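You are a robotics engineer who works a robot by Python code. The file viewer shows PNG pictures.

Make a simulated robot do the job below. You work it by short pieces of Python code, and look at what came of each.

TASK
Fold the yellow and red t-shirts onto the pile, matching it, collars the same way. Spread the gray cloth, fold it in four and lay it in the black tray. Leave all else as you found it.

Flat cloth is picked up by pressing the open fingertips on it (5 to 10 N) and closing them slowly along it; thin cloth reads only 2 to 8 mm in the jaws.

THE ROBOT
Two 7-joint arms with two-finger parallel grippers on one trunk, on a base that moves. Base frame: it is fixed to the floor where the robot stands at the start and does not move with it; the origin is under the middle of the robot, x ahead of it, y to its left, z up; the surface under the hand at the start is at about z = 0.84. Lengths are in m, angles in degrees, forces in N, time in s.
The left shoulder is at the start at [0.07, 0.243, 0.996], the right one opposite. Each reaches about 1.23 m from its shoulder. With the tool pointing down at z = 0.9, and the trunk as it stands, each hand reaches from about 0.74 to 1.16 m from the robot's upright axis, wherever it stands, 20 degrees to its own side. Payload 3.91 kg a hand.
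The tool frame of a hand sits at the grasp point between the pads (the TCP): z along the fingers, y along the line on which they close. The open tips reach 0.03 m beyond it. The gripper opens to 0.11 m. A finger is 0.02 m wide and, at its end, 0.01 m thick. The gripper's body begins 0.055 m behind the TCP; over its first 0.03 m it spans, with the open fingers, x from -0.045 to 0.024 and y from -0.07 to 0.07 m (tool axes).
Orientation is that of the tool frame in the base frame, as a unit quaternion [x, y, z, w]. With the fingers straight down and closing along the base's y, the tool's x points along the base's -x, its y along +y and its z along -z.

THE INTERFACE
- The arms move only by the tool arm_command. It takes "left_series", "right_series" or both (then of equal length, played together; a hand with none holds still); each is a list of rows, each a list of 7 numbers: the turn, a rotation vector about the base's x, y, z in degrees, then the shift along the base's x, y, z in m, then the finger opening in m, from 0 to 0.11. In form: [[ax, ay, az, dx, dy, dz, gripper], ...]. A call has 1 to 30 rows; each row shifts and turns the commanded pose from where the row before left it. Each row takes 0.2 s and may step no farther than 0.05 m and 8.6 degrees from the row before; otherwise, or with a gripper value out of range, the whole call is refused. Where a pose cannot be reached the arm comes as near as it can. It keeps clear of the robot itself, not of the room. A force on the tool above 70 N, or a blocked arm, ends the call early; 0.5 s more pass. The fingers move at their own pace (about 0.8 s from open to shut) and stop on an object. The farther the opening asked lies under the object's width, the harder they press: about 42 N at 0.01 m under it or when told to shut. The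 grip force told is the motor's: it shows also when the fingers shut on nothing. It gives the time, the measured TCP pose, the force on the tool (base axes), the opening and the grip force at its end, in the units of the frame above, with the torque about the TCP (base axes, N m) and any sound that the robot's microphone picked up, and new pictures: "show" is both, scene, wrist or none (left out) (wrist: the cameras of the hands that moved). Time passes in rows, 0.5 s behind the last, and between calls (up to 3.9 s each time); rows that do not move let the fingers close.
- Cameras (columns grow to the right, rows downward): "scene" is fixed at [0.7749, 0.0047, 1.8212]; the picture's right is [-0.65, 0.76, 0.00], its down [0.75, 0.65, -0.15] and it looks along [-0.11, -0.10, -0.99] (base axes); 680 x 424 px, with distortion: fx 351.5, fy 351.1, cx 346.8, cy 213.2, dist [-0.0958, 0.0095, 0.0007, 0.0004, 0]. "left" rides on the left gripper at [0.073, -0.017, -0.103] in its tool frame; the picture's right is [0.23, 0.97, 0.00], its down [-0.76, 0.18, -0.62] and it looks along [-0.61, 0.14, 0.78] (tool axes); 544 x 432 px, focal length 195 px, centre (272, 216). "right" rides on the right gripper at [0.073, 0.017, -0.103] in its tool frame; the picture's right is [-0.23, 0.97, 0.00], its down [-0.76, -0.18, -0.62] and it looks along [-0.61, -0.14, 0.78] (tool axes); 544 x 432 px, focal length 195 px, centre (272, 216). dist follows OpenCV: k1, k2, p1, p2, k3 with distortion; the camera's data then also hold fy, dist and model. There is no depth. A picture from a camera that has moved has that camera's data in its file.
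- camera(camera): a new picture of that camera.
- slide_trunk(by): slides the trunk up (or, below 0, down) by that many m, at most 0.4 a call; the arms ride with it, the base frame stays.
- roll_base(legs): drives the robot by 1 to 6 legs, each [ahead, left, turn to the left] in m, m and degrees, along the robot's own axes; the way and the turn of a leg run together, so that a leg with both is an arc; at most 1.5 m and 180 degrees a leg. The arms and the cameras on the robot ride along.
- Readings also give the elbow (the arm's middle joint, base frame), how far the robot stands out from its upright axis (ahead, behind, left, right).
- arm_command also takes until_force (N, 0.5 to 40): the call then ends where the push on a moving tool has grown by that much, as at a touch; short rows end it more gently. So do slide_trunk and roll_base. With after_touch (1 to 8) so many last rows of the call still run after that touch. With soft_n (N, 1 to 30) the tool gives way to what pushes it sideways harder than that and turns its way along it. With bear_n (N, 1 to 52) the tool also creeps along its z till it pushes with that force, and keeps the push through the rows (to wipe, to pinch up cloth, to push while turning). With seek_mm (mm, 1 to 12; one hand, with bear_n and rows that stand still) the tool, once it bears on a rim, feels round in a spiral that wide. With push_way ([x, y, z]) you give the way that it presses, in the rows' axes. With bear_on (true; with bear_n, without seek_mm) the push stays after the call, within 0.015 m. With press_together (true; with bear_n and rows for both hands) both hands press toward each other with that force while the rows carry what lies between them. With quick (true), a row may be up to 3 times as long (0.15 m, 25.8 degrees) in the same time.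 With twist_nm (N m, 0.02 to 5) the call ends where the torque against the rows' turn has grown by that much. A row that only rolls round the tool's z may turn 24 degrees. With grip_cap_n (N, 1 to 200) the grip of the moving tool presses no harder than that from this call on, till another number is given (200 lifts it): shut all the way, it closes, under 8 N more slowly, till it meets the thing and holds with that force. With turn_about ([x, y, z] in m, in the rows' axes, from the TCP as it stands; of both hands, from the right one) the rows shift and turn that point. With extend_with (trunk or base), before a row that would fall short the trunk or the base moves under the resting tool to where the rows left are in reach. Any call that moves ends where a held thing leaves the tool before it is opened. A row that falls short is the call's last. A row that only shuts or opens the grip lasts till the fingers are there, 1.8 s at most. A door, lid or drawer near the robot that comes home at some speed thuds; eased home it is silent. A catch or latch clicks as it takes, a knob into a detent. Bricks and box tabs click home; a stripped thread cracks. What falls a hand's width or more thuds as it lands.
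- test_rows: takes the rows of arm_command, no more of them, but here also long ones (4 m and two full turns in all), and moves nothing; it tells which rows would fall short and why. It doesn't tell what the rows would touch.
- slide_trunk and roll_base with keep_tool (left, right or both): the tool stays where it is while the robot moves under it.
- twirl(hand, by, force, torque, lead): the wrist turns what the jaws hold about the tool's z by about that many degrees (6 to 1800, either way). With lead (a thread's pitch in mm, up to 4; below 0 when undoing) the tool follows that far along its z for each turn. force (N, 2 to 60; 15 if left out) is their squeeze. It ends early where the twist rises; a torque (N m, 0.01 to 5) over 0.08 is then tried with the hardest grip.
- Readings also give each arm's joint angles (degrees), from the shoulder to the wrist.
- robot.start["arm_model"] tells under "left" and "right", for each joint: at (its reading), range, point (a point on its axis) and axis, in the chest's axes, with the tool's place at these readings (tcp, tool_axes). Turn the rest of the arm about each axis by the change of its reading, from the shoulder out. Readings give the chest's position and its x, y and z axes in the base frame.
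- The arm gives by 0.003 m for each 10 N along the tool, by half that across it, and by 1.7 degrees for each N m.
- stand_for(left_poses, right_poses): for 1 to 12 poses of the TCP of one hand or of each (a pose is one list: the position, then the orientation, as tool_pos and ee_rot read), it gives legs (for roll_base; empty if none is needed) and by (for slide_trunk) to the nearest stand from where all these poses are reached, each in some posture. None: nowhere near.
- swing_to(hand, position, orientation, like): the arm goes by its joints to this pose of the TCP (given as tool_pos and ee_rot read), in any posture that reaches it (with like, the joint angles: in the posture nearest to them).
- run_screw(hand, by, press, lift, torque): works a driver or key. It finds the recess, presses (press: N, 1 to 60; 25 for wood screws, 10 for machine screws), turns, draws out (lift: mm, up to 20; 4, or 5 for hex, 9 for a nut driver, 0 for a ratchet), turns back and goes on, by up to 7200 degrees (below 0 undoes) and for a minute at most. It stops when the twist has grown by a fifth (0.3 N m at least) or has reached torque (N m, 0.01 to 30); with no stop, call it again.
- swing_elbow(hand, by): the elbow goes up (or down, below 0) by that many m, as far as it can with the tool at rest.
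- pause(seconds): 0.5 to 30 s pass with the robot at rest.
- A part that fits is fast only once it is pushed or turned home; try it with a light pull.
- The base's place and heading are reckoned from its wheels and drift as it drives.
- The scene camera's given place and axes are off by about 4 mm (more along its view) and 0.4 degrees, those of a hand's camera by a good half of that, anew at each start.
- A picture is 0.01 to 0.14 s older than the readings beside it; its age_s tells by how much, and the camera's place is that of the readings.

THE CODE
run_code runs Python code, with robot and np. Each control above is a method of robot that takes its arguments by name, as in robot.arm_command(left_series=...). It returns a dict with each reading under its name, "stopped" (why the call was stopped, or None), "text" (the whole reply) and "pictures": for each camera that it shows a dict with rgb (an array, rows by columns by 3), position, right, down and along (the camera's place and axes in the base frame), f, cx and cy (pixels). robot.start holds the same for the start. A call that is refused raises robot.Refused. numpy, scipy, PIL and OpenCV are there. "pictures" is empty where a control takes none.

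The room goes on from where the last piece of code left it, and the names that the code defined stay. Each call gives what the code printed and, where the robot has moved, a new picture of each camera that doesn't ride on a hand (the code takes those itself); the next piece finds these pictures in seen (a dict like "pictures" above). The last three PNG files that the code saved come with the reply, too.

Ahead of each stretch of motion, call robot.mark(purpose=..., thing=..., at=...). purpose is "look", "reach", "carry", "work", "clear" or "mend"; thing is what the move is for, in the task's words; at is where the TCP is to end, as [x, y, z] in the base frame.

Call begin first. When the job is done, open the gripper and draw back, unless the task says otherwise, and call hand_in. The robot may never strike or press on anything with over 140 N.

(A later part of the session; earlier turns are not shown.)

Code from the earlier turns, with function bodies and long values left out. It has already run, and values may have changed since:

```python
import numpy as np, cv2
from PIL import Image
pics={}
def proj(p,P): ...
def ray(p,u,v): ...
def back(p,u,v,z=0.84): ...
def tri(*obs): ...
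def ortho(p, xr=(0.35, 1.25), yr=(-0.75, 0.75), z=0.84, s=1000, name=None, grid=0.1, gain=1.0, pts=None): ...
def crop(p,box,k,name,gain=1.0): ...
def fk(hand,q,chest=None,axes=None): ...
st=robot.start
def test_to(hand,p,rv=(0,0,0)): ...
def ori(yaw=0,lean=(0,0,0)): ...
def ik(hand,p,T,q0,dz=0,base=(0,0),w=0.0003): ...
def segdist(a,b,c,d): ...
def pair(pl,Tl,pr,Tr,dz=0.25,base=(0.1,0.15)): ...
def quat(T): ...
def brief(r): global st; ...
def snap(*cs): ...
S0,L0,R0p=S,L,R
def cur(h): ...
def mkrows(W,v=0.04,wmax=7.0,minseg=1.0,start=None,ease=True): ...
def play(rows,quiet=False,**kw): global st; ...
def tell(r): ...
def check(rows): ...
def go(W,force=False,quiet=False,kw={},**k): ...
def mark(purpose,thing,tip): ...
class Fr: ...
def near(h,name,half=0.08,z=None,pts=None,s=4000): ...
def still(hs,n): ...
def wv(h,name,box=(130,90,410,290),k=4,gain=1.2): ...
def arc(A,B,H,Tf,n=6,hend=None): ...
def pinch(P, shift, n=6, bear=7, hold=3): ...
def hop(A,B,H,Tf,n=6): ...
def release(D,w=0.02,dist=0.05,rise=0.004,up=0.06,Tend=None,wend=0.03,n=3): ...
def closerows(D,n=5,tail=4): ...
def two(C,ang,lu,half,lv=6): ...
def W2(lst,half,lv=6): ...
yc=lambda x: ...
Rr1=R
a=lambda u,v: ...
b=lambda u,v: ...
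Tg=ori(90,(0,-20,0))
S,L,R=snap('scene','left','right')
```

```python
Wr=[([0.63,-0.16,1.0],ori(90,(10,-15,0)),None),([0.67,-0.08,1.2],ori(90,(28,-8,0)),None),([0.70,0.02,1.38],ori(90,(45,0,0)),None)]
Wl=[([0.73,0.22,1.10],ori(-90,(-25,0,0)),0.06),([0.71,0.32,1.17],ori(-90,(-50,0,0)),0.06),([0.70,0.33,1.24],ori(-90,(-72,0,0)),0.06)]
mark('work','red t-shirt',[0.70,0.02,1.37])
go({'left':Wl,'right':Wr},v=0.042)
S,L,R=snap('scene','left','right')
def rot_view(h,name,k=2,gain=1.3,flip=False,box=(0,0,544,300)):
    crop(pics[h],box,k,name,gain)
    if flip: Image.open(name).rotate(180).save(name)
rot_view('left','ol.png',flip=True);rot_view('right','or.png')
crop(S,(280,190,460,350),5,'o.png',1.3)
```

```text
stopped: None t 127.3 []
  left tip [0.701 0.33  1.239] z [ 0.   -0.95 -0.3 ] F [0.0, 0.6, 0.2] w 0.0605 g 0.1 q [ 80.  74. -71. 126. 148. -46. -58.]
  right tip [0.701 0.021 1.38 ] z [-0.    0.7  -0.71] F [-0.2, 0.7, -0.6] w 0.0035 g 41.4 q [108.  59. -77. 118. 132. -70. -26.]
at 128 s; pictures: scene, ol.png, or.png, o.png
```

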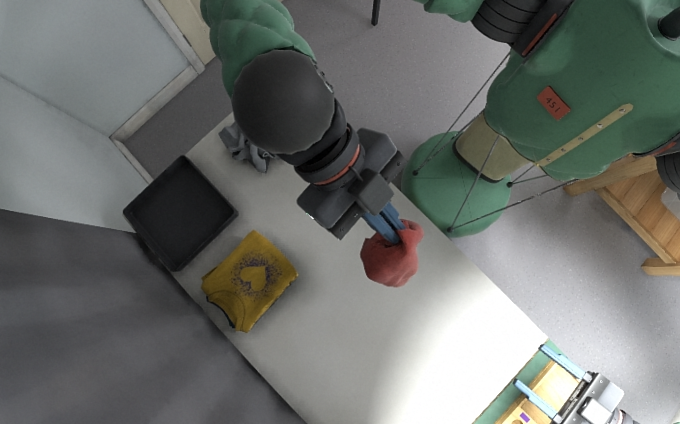

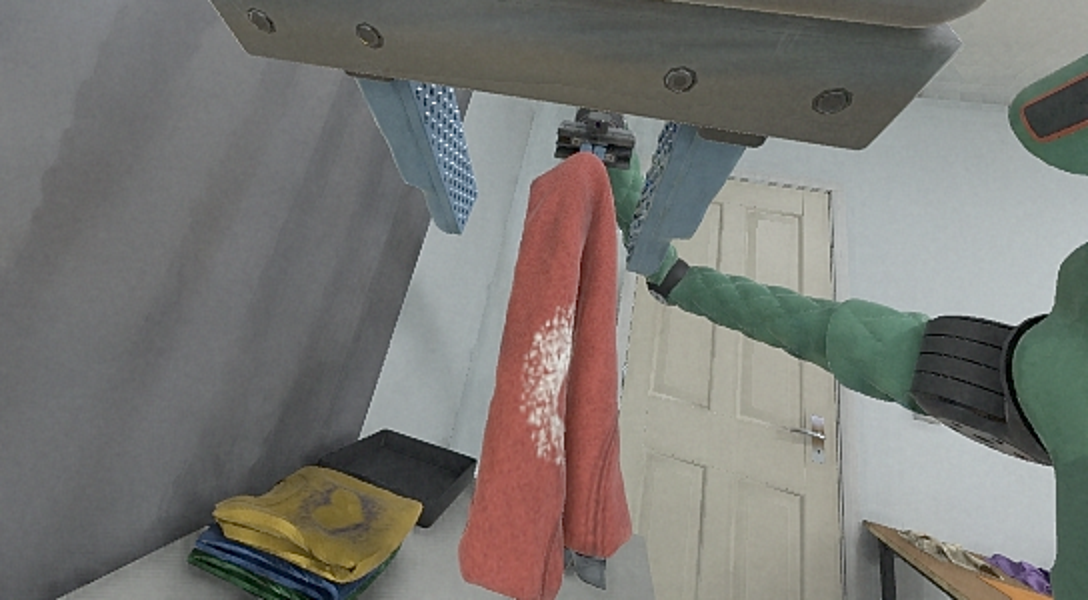

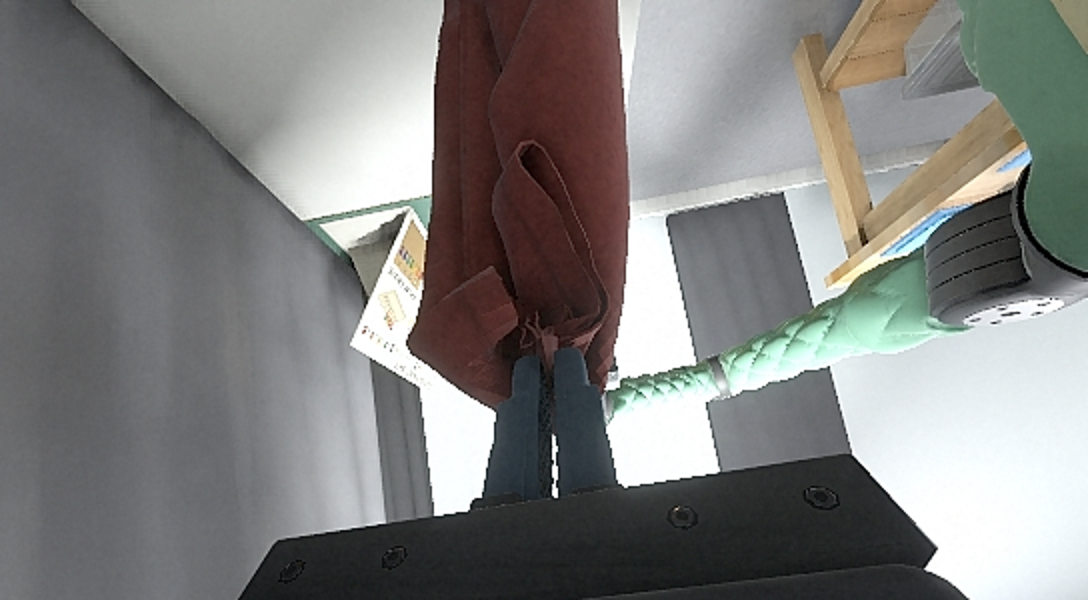

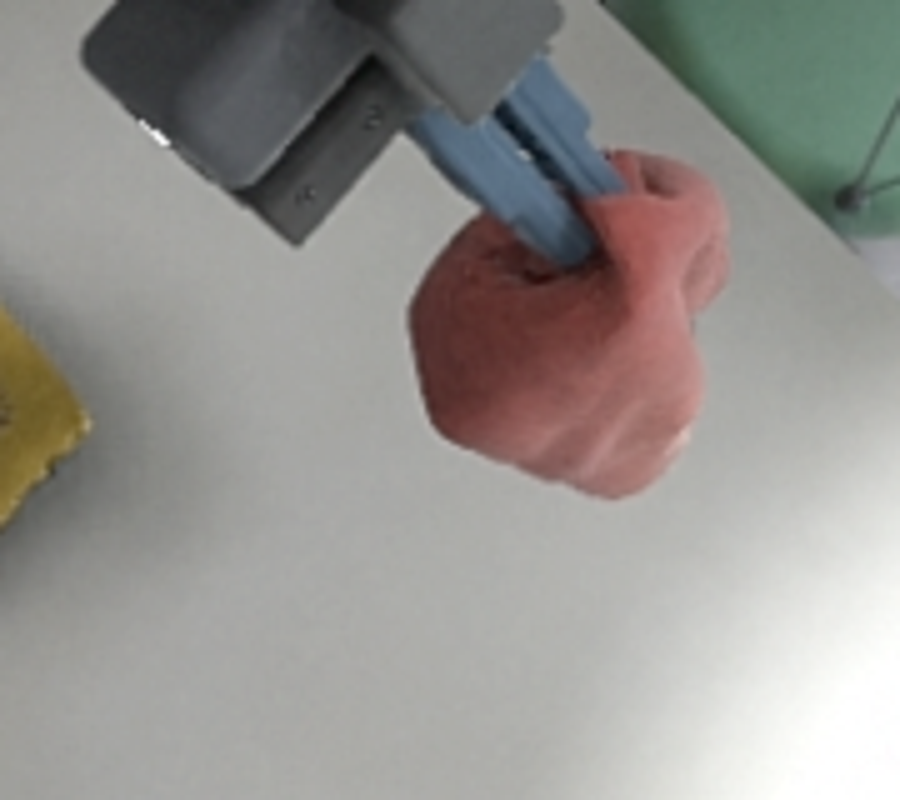

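```python
Rr2=R;Lr2=L
crop(R,(195,0,325,220),5,'a.png',2.0); Image.open('a.png').rotate(180).save('a.png')
crop(L,(215,0,325,245),4,'b.png',1.2); Image.open('b.png').rotate(180).save('b.png')
print(R['position'],L['position'])
for uv in [(263.5,71),(246,133),(205,172),(303,152),(247,45)]:
    d=ray(R,*uv); print(uv,d,[ (R['position']+d*(y-R['position'][1])/d[1]).round(3) for y in (-0.02,0.0,0.02)])
```

```text
[ 0.685 -0.123  1.423] [0.684 0.478 1.211]
(263.5, 71) [ 0.036  0.719 -0.694] [array([ 0.69 , -0.02 ,  1.324]), array([ 0.691, -0.   ,  1.305]), array([0.692, 0.02 , 1.286])]
(246, 133) [ 0.173  0.836 -0.52 ] [array([ 0.706, -0.02 ,  1.36 ]), array([0.71 , 0.   , 1.347]), array([0.714, 0.02 , 1.335])]
(205, 172) [ 0.397  0.836 -0.378] [array([ 0.733, -0.02 ,  1.377]), array([0.743, 0.   , 1.368]), array([0.752, 0.02 , 1.359])]
(303, 152) [-0.073  0.913 -0.401] [array([ 0.676, -0.02 ,  1.378]), array([0.675, 0.   , 1.37 ]), array([0.673, 0.02 , 1.361])]
(247, 45) [ 0.077  0.65  -0.756] [array([ 0.697, -0.02 ,  1.304]), array([0.699, 0.   , 1.281]), array([0.702, 0.02 , 1.258])]
at 128 s; pictures: a.png, b.png
```

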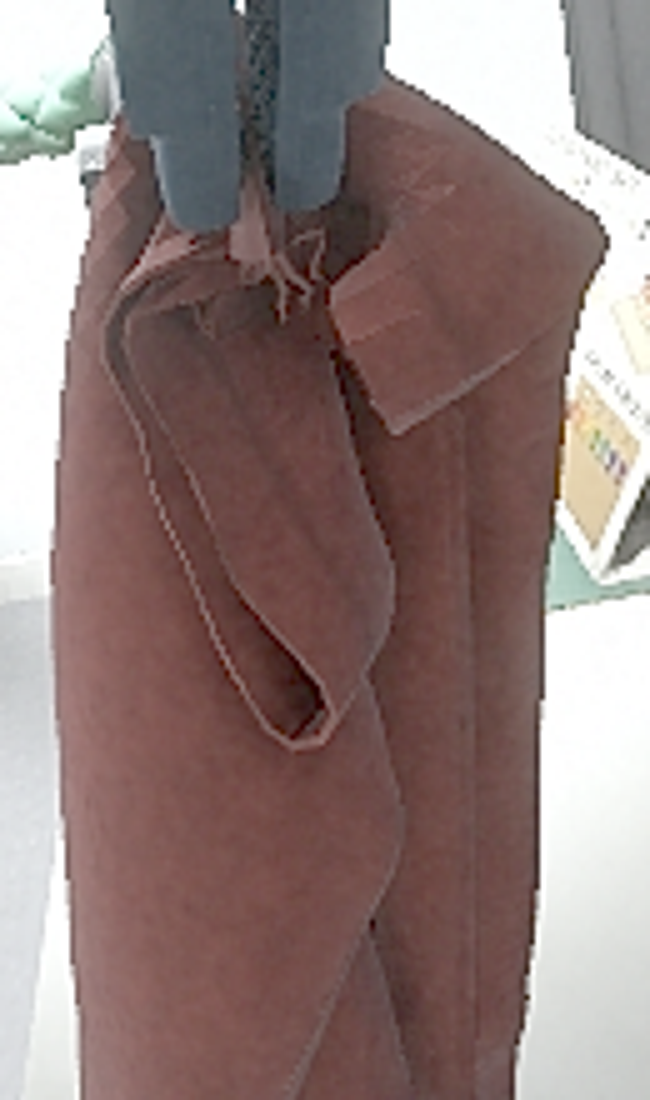

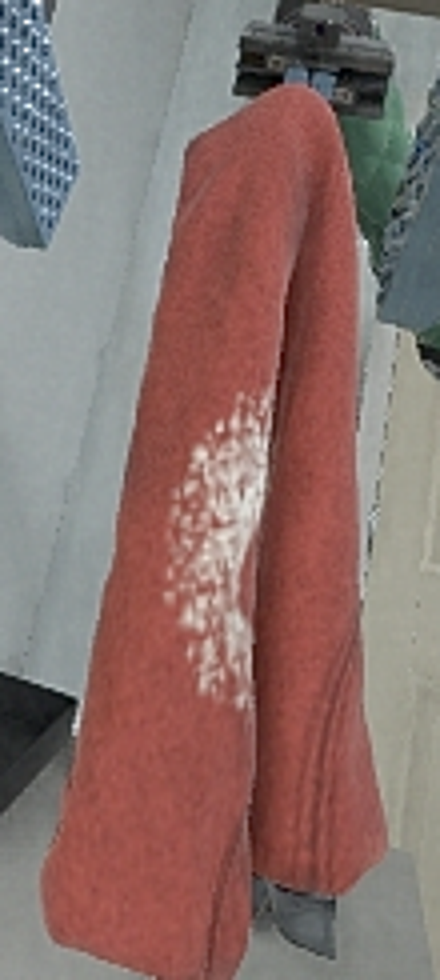

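```python
Wr=[([0.70,-0.07,1.33],ori(90,(42,0,0)),None),([0.70,-0.05,1.275],ori(90,(38,0,0)),None),([0.70,0.15,1.085],ori(90,(15,0,0)),None),([0.70,0.335,0.895],ori(90,(-10,0,0)),None)]
Wl=[([0.71,0.40,1.20],ori(-90,(-55,0,0)),0.05),([0.71,0.44,1.17],ori(-90,(-45,0,0)),0.05),([0.72,0.53,1.10],ori(-90,(-25,0,0)),0.04),([0.72,0.56,1.05],ori(-90,(-20,0,0)),0.04)]
mark('work','red t-shirt',[0.70,0.335,0.895])
go({'left':Wl,'right':Wr},v=0.04)
S,L,R=snap('scene','left','right')
wv('right','or.png',(100,0,444,250),3,1.6)
```

```text
stopped: None t 132.9 []
  left tip [0.719 0.56  1.05 ] z [-0.   -0.34 -0.94] F [-0.5, 0.5, -0.1] w 0.0413 g 0.1 q [ 85.  80. -83. 120. 106. -80. -52.]
  right tip [0.7   0.334 0.894] z [ 0.01 -0.17 -0.99] F [-0.1, -0.1, -0.7] w 0.0035 g 42.4 q [  94.    5. -109.  103.   91.  -81.    7.]
at 133 s; pictures: scene, or.png
```

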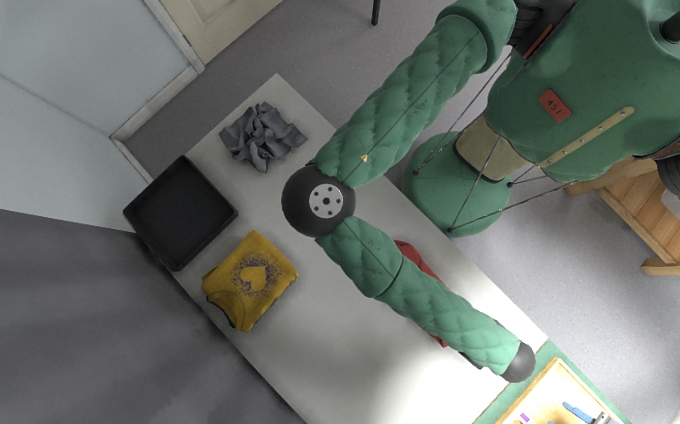

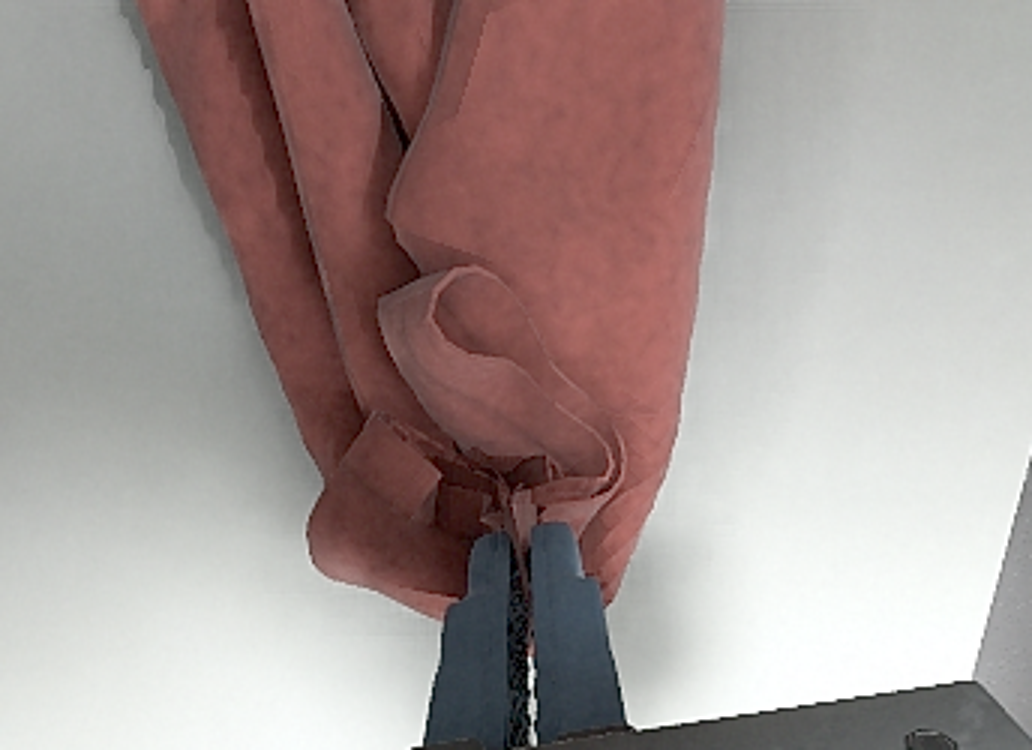

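```python
Rr3=R
go({'right':[([0.70,0.355,0.872],ori(90,(-12,0,0)),None)]},v=0.02,ease=False,quiet=True)
mark('clear','red t-shirt',[0.68,0.0,1.05])
rows={'right_series':[[0,0,0,0,0,0,0.045]]*2,'left_series':[[0,0,0,0,0,0,0.04]]*2}
start={'right':(*cur('right'),0.045),'left':(*cur('left'),0.04)}
r2=mkrows({'right':[([0.70,0.362,0.93],None,0.05),([0.69,0.20,1.02],ori(90,(5,0,0)),0.05),([0.66,-0.06,1.07],ori(90,(15,0,0)),0.05)],
           'left':[(None,None,None),([0.72,0.50,1.03],ori(-90,(-15,0,0)),0.045),([0.71,0.345,0.965],ori(-90,(-8,0,0)),0.045)]},v=[0.03,0.045,0.045],start=start)
rows={k:rows[k]+r2[k] for k in rows}
assert check(rows); play(rows)
S,L,R=snap('scene','left','right')
wv('left','ol.png',(130,50,410,260),4,1.4)
ortho(S,xr=(0.55,0.9),yr=(-0.15,0.45),s=2200,name='o.png',grid=0.05,z=0.87,gain=1.2)
```

```text
stopped: None t 140.5 []
  left tip [0.711 0.345 0.965] z [ 0.   -0.14 -0.99] F [-0.4, 0.3, 0.3] w 0.0445 g 0.0 q [ 83.  58. -89. 127.  86. -81. -21.]
  right tip [ 0.66  -0.061  1.069] z [-0.01  0.26 -0.97] F [0.0, 0.4, -0.3] w 0.0511 g 0.1 q [102.  64. -97. 133. 101. -75. -23.]
at 140 s; pictures: scene, ol.png, o.png
```

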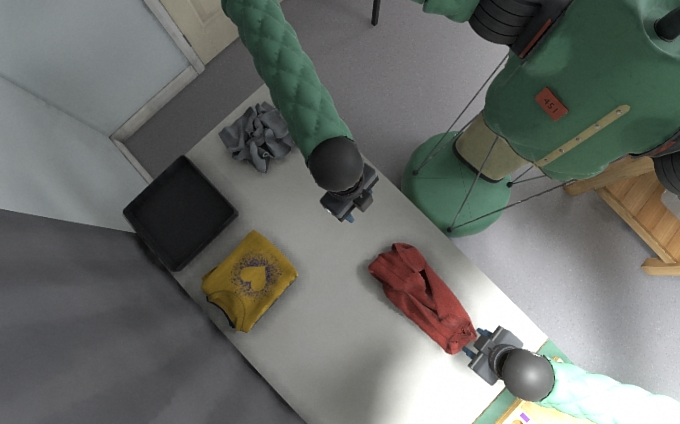

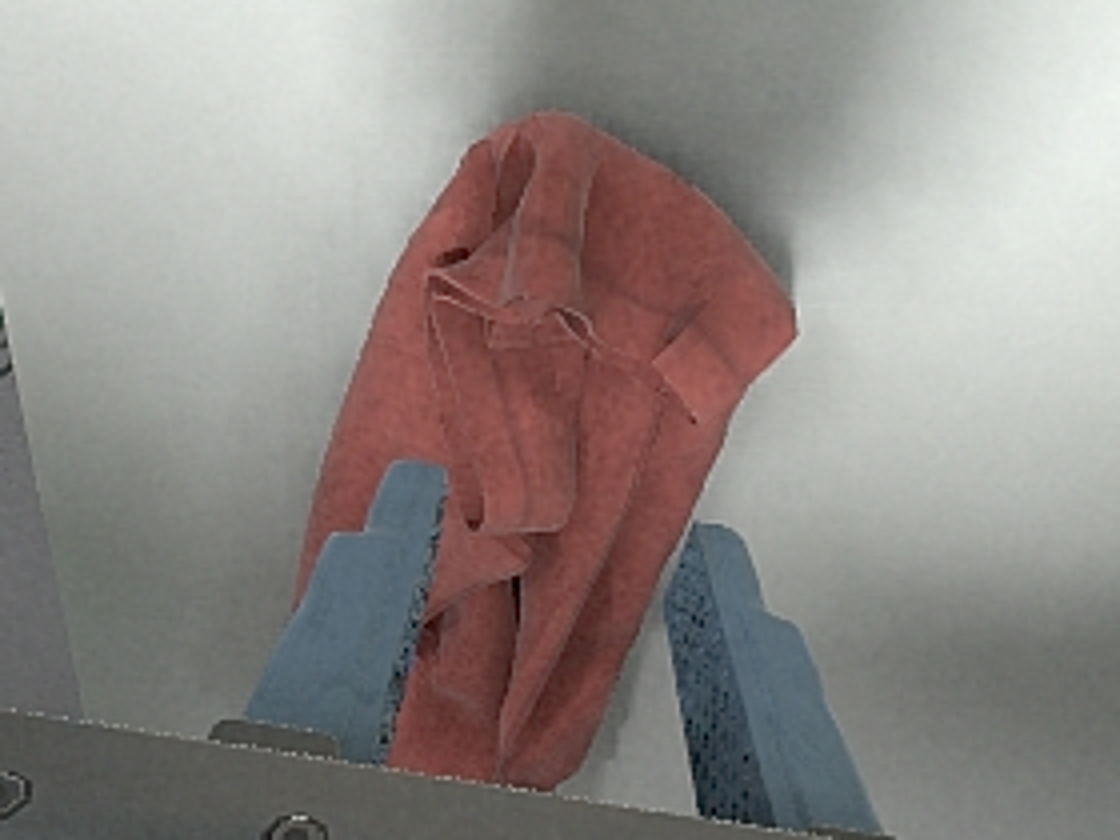

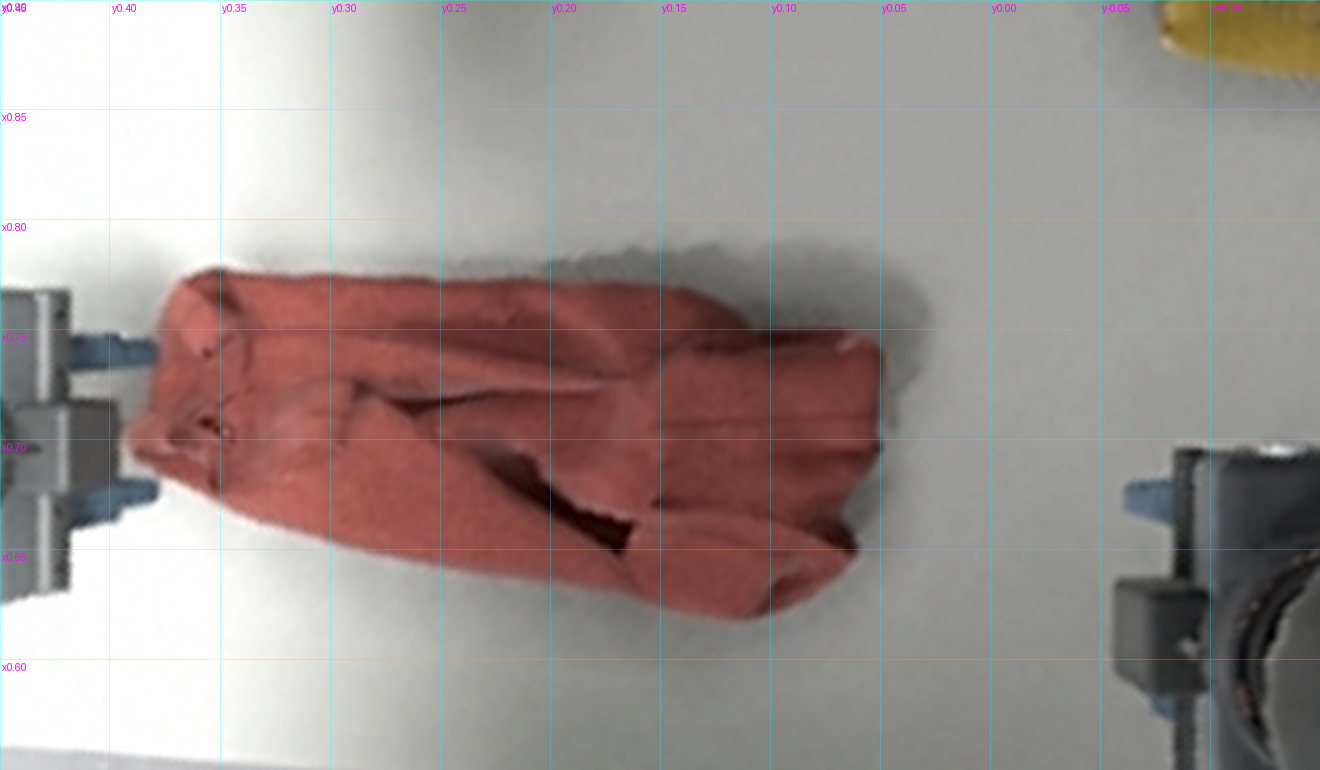

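```python
crop(L,(220,70,340,200),9,'a.png',1.3)
crop(Rr3,(190,75,320,215),8,'b.png',1.7)
for q in ([0.698,0.295,0.87],[0.715,0.292,0.87]):
    u,v=proj(S,np.array(q)+[0,0,0]); print(tri((S,u,v),(L,248,182)),tri((S,u,v),(L,271,182)))
for z in (0.87,0.885,0.90): print(z,back(L,248,182,z),back(L,271,181,z),back(L,237,120,z))
crop(S,(430,310,490,360),16,'c.png',1.0)
```

```text
(array([0.696, 0.288, 0.894]), [array([ 0.9, -1.2]), array([3.2, 0.4])]) (array([0.71 , 0.29 , 0.891]), [array([-1.8,  3.5]), array([-8.2, -0.2])])
(array([0.704, 0.286, 0.89 ]), [array([ 2.8, -3.7]), array([9.8, 1.3])]) (array([0.718, 0.288, 0.885]), [array([-0.4,  0.8]), array([-1.7, -0.1])])
0.87 [0.692 0.269 0.87 ] [0.722 0.279 0.87 ] [0.669 0.347 0.87 ]
0.885 [0.692 0.281 0.885] [0.72  0.289 0.885] [0.671 0.353 0.885]
0.9 [0.692 0.292 0.9  ] [0.718 0.3   0.9  ] [0.673 0.359 0.9  ]
at 140 s; pictures: a.png, b.png, c.png
```

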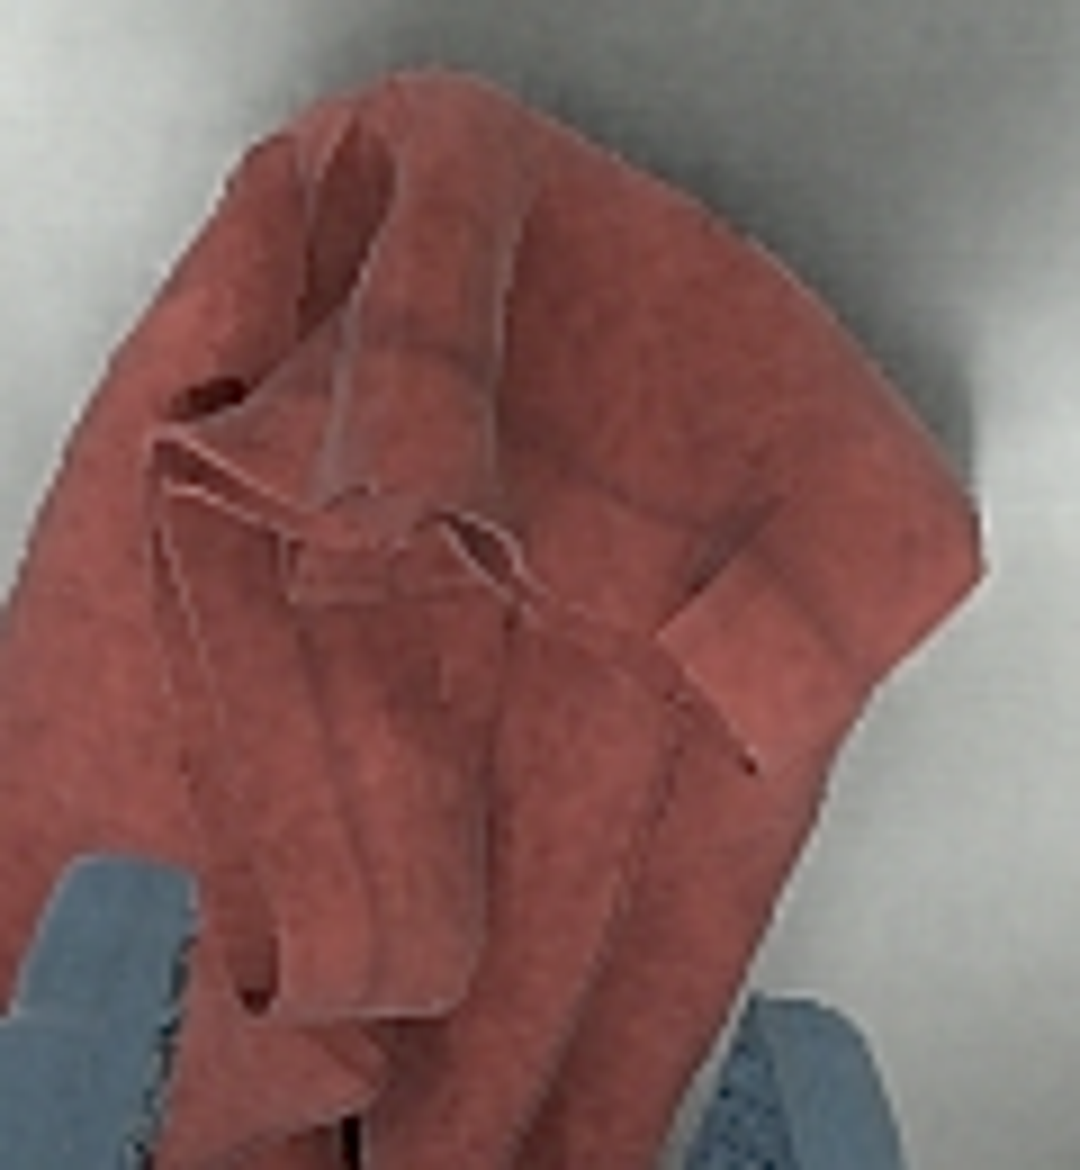

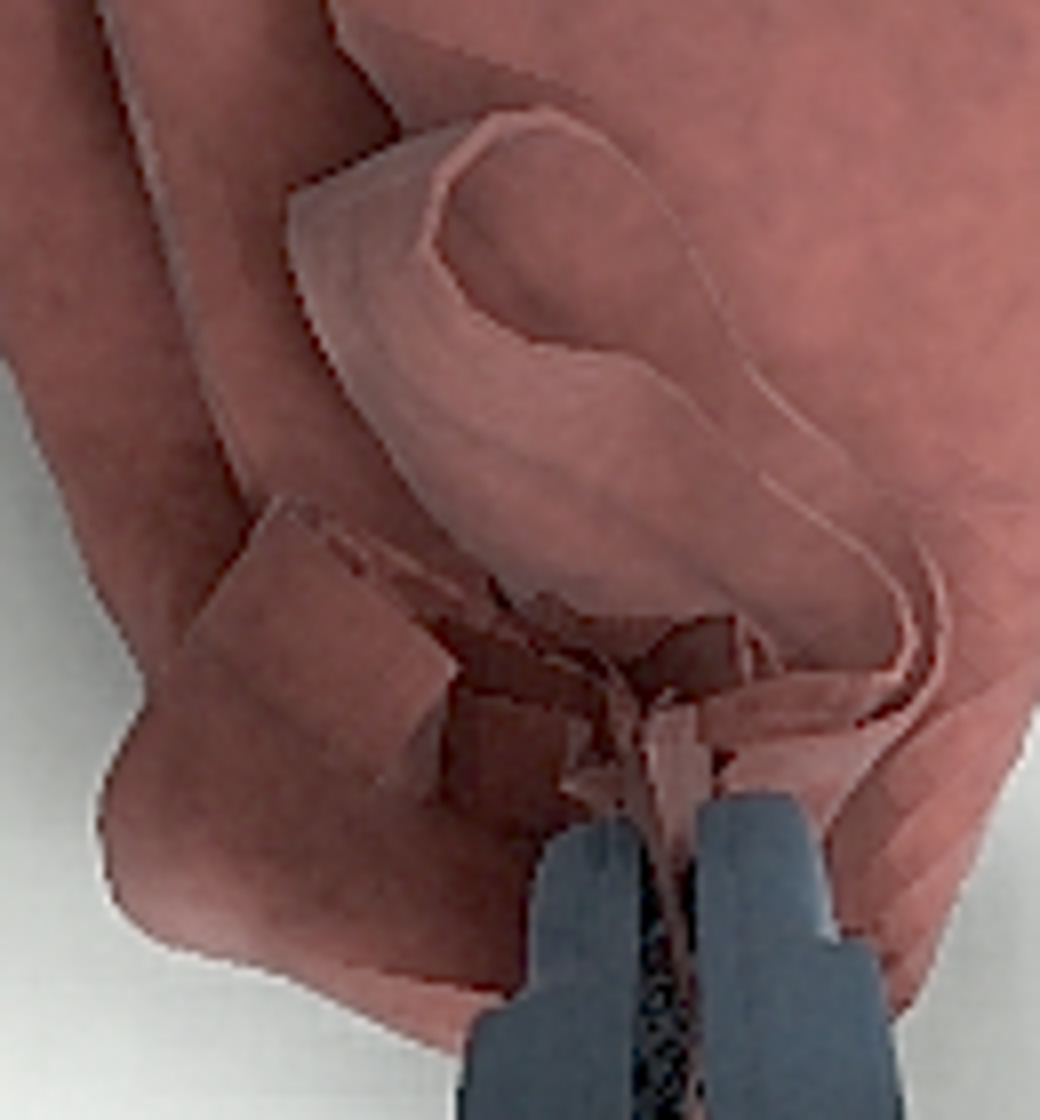

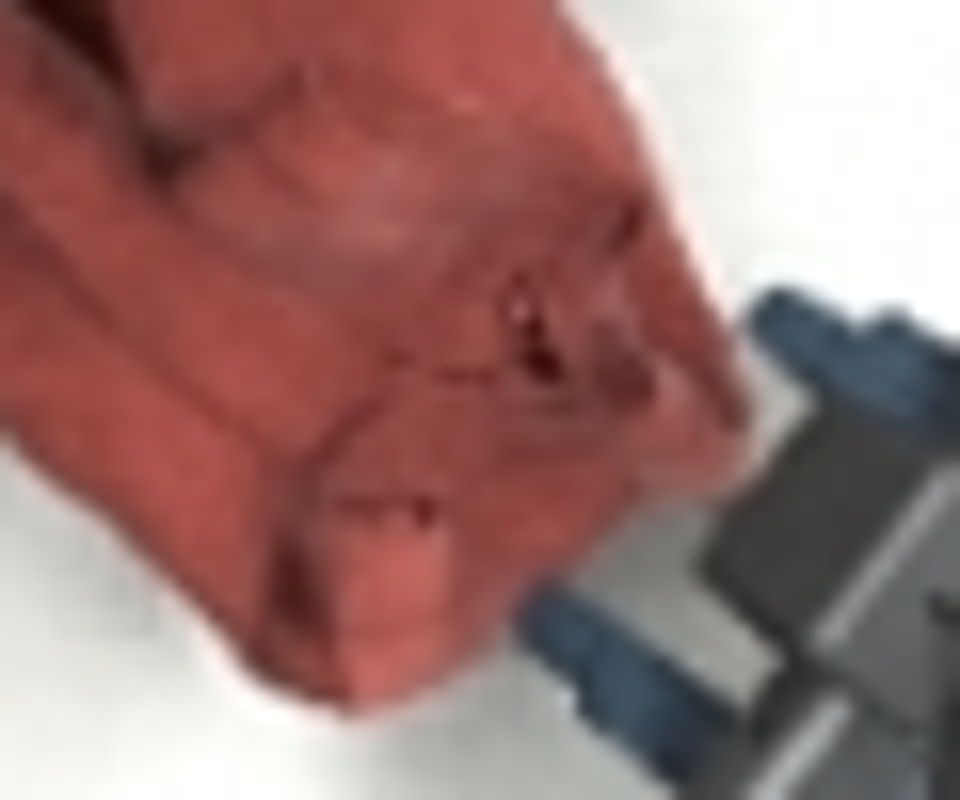

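```python
La=L
Tg=ori(-90,(0,-30,0)); G=np.array([0.708,0.299,0.884])
mark('reach','red t-shirt',G)
go({'left':[(G-0.04*Tg[:,2],Tg,0.036)]},v=0.03)
S,L,R=snap('scene','left','right')
wv('left','ol.png',(190,90,360,230),7,1.4)
print(proj(L,[0.692,0.29,0.897]),proj(L,[0.72,0.289,0.885]))
```

```text
stopped: None t 142.7 []
  left tip [0.688 0.3   0.918] z [ 0.5  -0.   -0.87] F [-0.5, 0.6, 0.7] w 0.0374 g 0.1 q [ 78.  52. -97. 140.  42. -85.   1.]
  right tip [ 0.66  -0.061  1.069] z [-0.01  0.26 -0.97] F [-0.1, 0.2, -0.2] w 0.0511 g 0.0 q [102.  64. -98. 133. 101. -75. -23.]
[260.879 180.233] [279.926 172.898]
at 143 s; pictures: scene, ol.png
```

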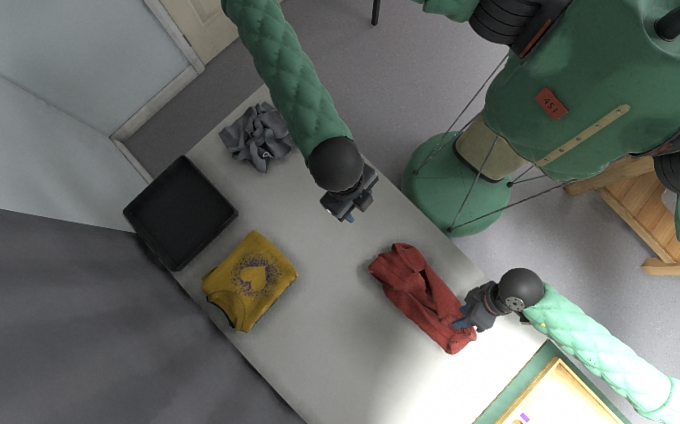

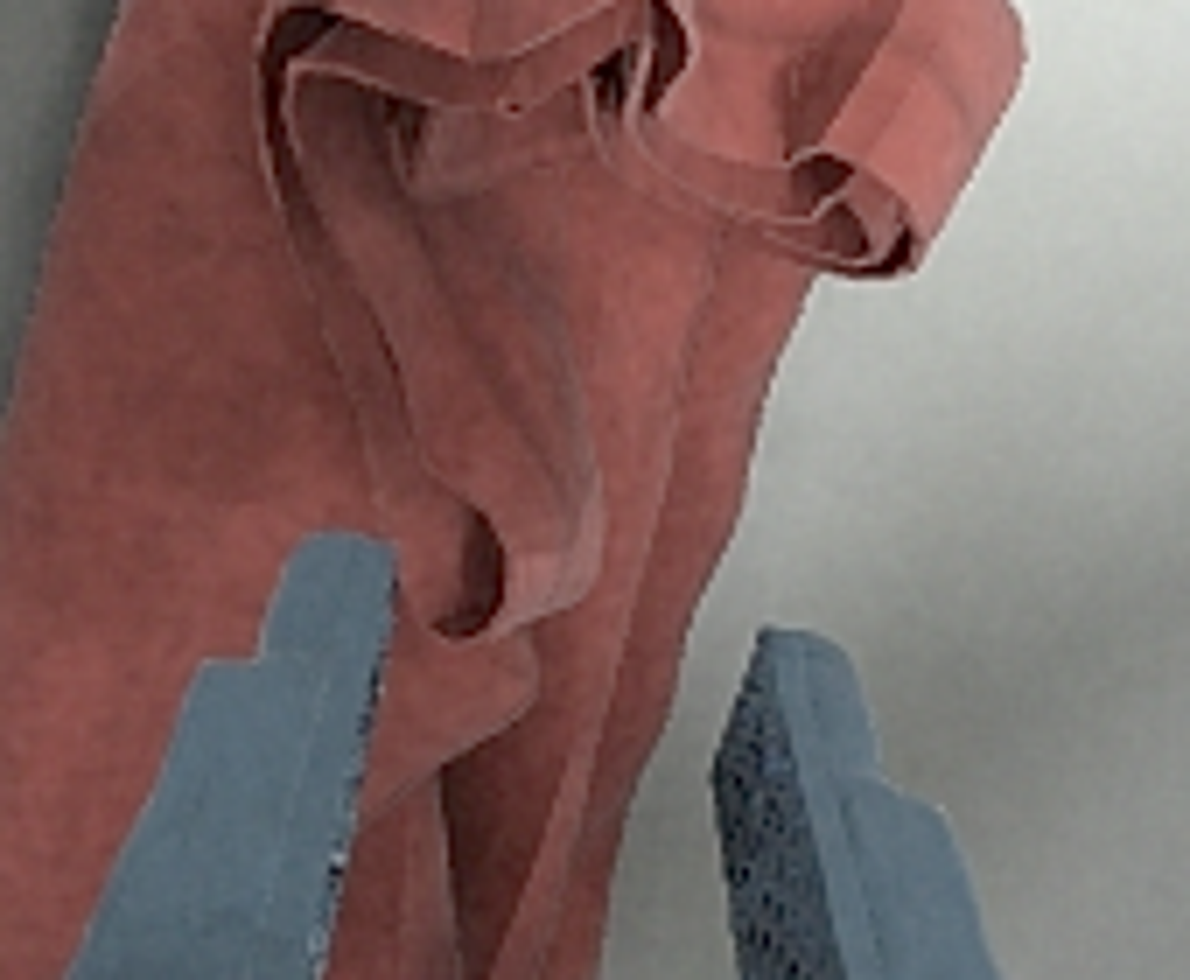

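```python
a=lambda u,v:(La,220+u/9,70+v/9); b=lambda u,v:(L,190+u/7,90+v/7)
print('loop end',tri(a(255,1012),b(460,638)))
print('flap far',tri(a(462,1005),b(592,590)))
print('hem bend',tri(a(152,432),b(262,30)))
print('wing tip',tri(a(382,1070),b(535,685)))
print('other',tri(a(757,775),b(912,268)))
```

```text
loop end (array([0.692, 0.283, 0.888]), [array([ 0. , -0.4]), array([0.1, 0.5])])
flap far (array([0.722, 0.281, 0.874]), [array([ 0. , -0.1]), array([0. , 0.2])])
hem bend (array([0.668, 0.346, 0.864]), [array([0.1, 0.6]), array([-0.3, -0.9])])
wing tip (array([0.713, 0.269, 0.879]), [array([-0. ,  0.4]), array([-0.1, -0.4])])
other (array([0.747, 0.335, 0.89 ]), [array([ 0. , -0.3]), array([0. , 0.3])])
at 143 s; pictures: none, as the robot has not moved
```

```python
G=np.array([0.705,0.294,0.876])
go({'left':[(G,Tg,None)]},v=0.02,ease=False,quiet=True)
r=play(closerows({'left':[0.002,0,0.001]},n=4,tail=4))
S,L,R=snap('scene','left','right')
wv('left','ol.png',(190,90,360,230),6,1.4)
```

```text
stopped: None t 150.9 []
  left tip [0.707 0.294 0.877] z [ 0.5  -0.   -0.87] F [-0.4, 0.4, 0.4] w 0.0031 g 19.2 q [ 75.  51. -99. 136.  38. -82.   1.]
  right tip [ 0.66  -0.061  1.069] z [-0.01  0.26 -0.97] F [-0.1, 0.5, -0.5] w 0.0511 g 0.0 q [102.  64. -97. 133. 101. -75. -23.]
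at 151 s; pictures: scene, ol.png
```

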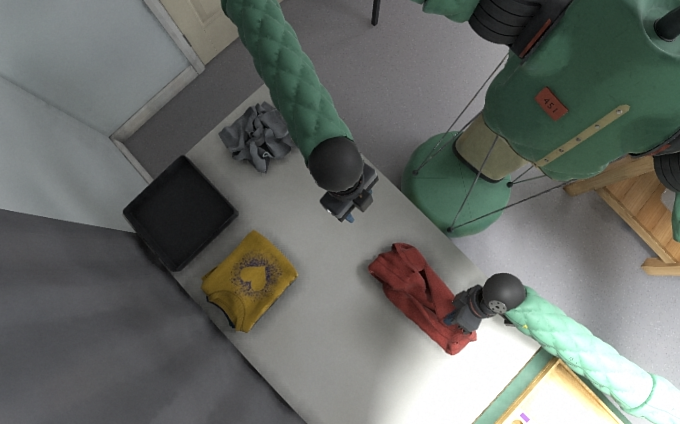

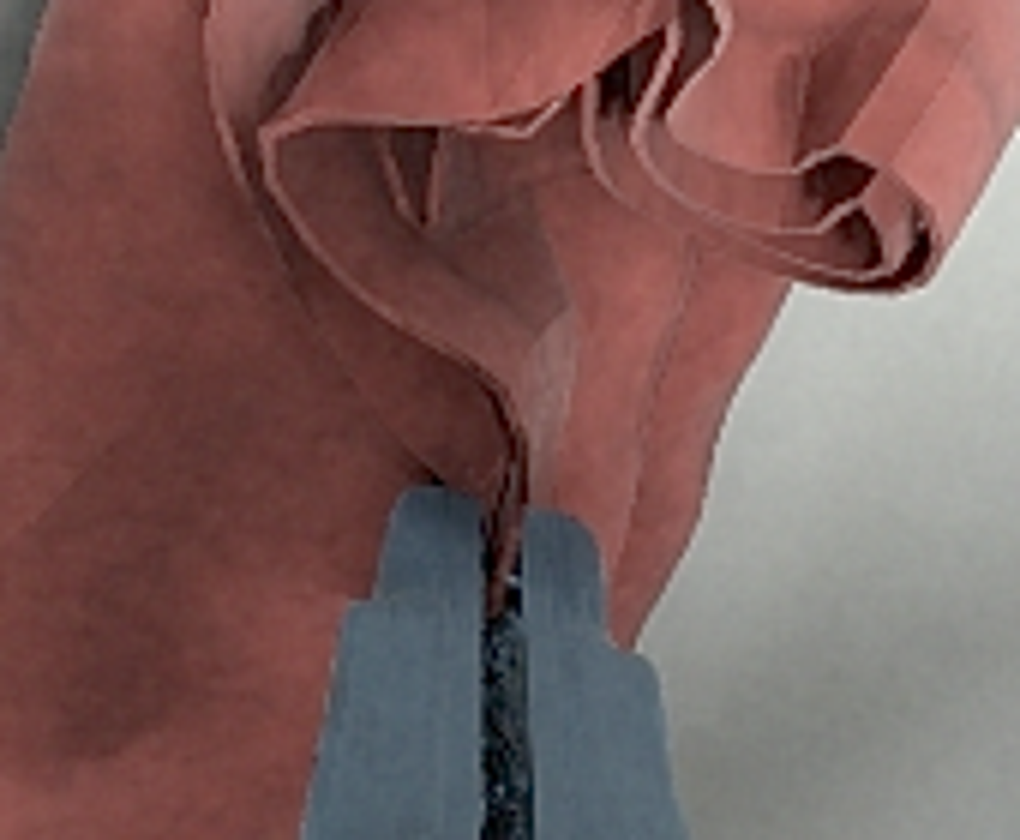

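```python
Wl=[([0.71,0.29,0.98],ori(-80,(0,-25,0)),None),([0.73,0.25,1.2],ori(-42,(0,-32,0)),None),([0.78,0.20,1.42],ori(0,(0,-48,0)),None)]
Wr=[([0.66,-0.07,1.08],ori(90,(28,0,0)),0.05),([0.67,-0.09,1.11],ori(90,(50,0,0)),0.05),([0.69,-0.09,1.14],ori(90,(72,0,0)),0.05)]
mark('work','red t-shirt',[0.78,0.2,1.41])
go({'left':Wl,'right':Wr},v=0.04)
S,L,R=snap('scene','left','right')
rot_view('right','or.png',flip=True);rot_view('left','ol.png',flip=True,gain=1.6)
crop(S,(310,230,490,424),4,'o.png',1.3)
```

```text
stopped: None t 155.5 []
  left tip [0.78  0.199 1.419] z [ 0.74 -0.   -0.67] F [-0.5, 0.7, 0.2] w 0.0027 g 19.3 q [ 111.   36.  -72.  122.   72. -102.   80.]
  right tip [ 0.69  -0.089  1.14 ] z [ 0.01  0.95 -0.31] F [-0.8, 0.8, 0.6] w 0.0511 g 0.1 q [ 84.  80. -88. 125. 154. -46. -76.]
at 156 s; pictures: scene, or.png, ol.png, o.png
```

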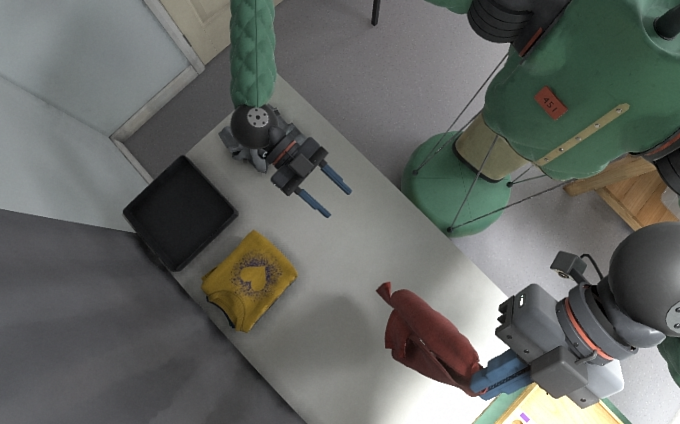

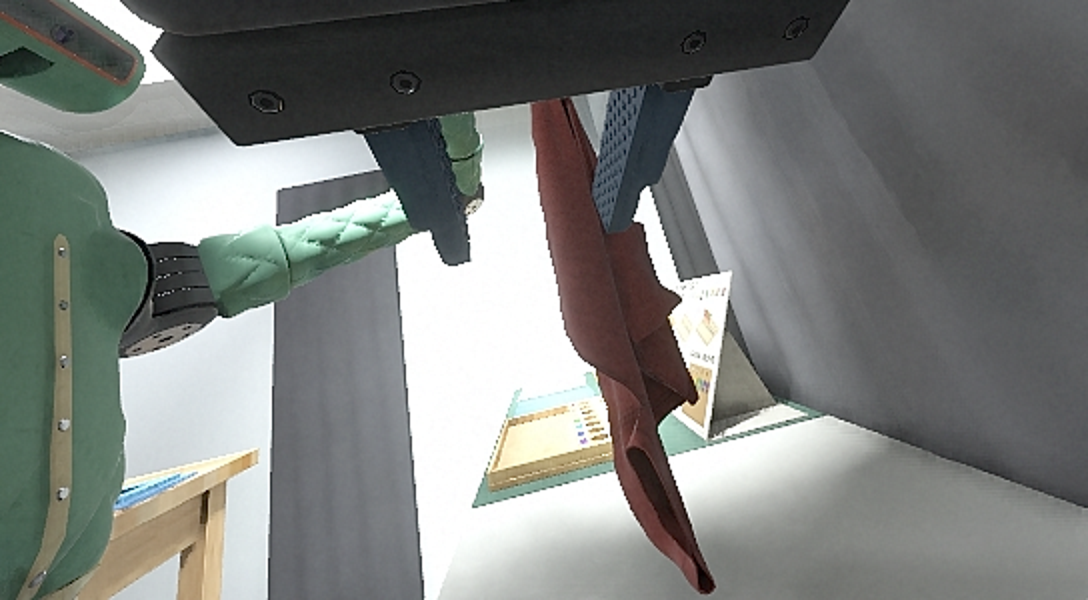

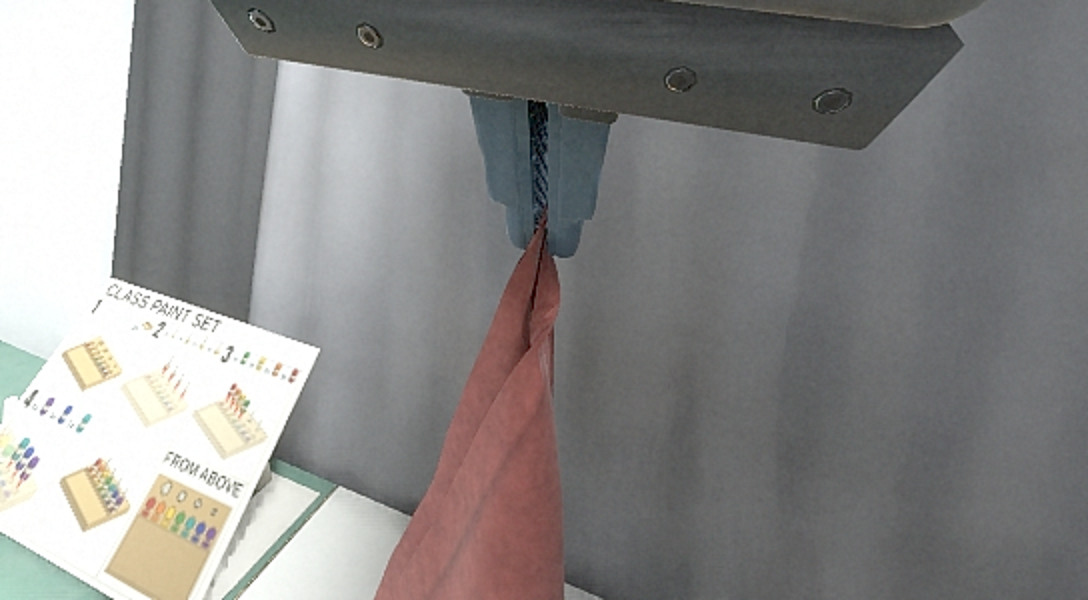

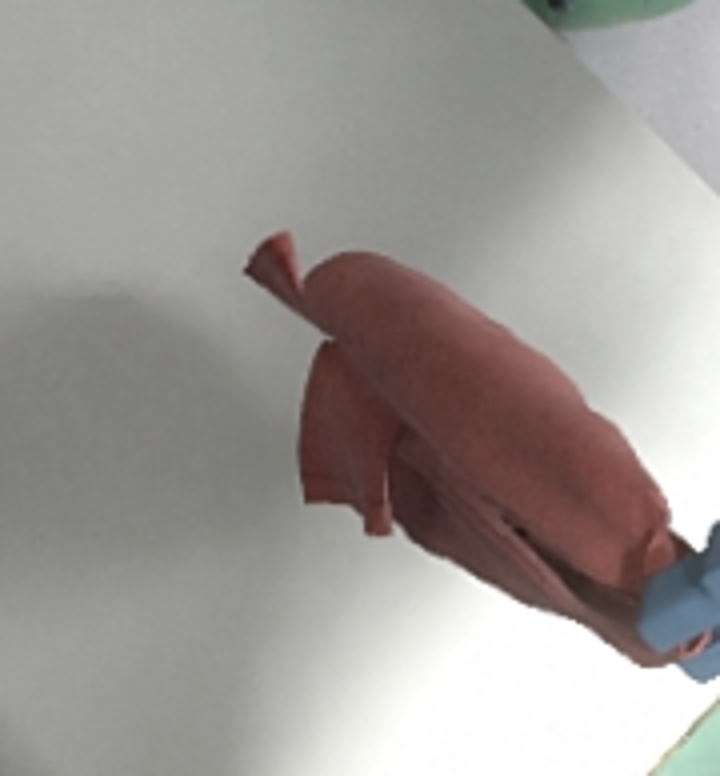

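```python
Rr4=R;S4=S
crop(R,(180,0,290,255),5,'a.png',2.0); Image.open('a.png').rotate(180).save('a.png')
crop(S,(370,275,490,400),8,'b.png',1.6)
crop(L,(230,0,370,220),5,'c.png',1.5); Image.open('c.png').rotate(180).save('c.png')
```

```text
at 156 s; pictures: a.png, b.png, c.png
```

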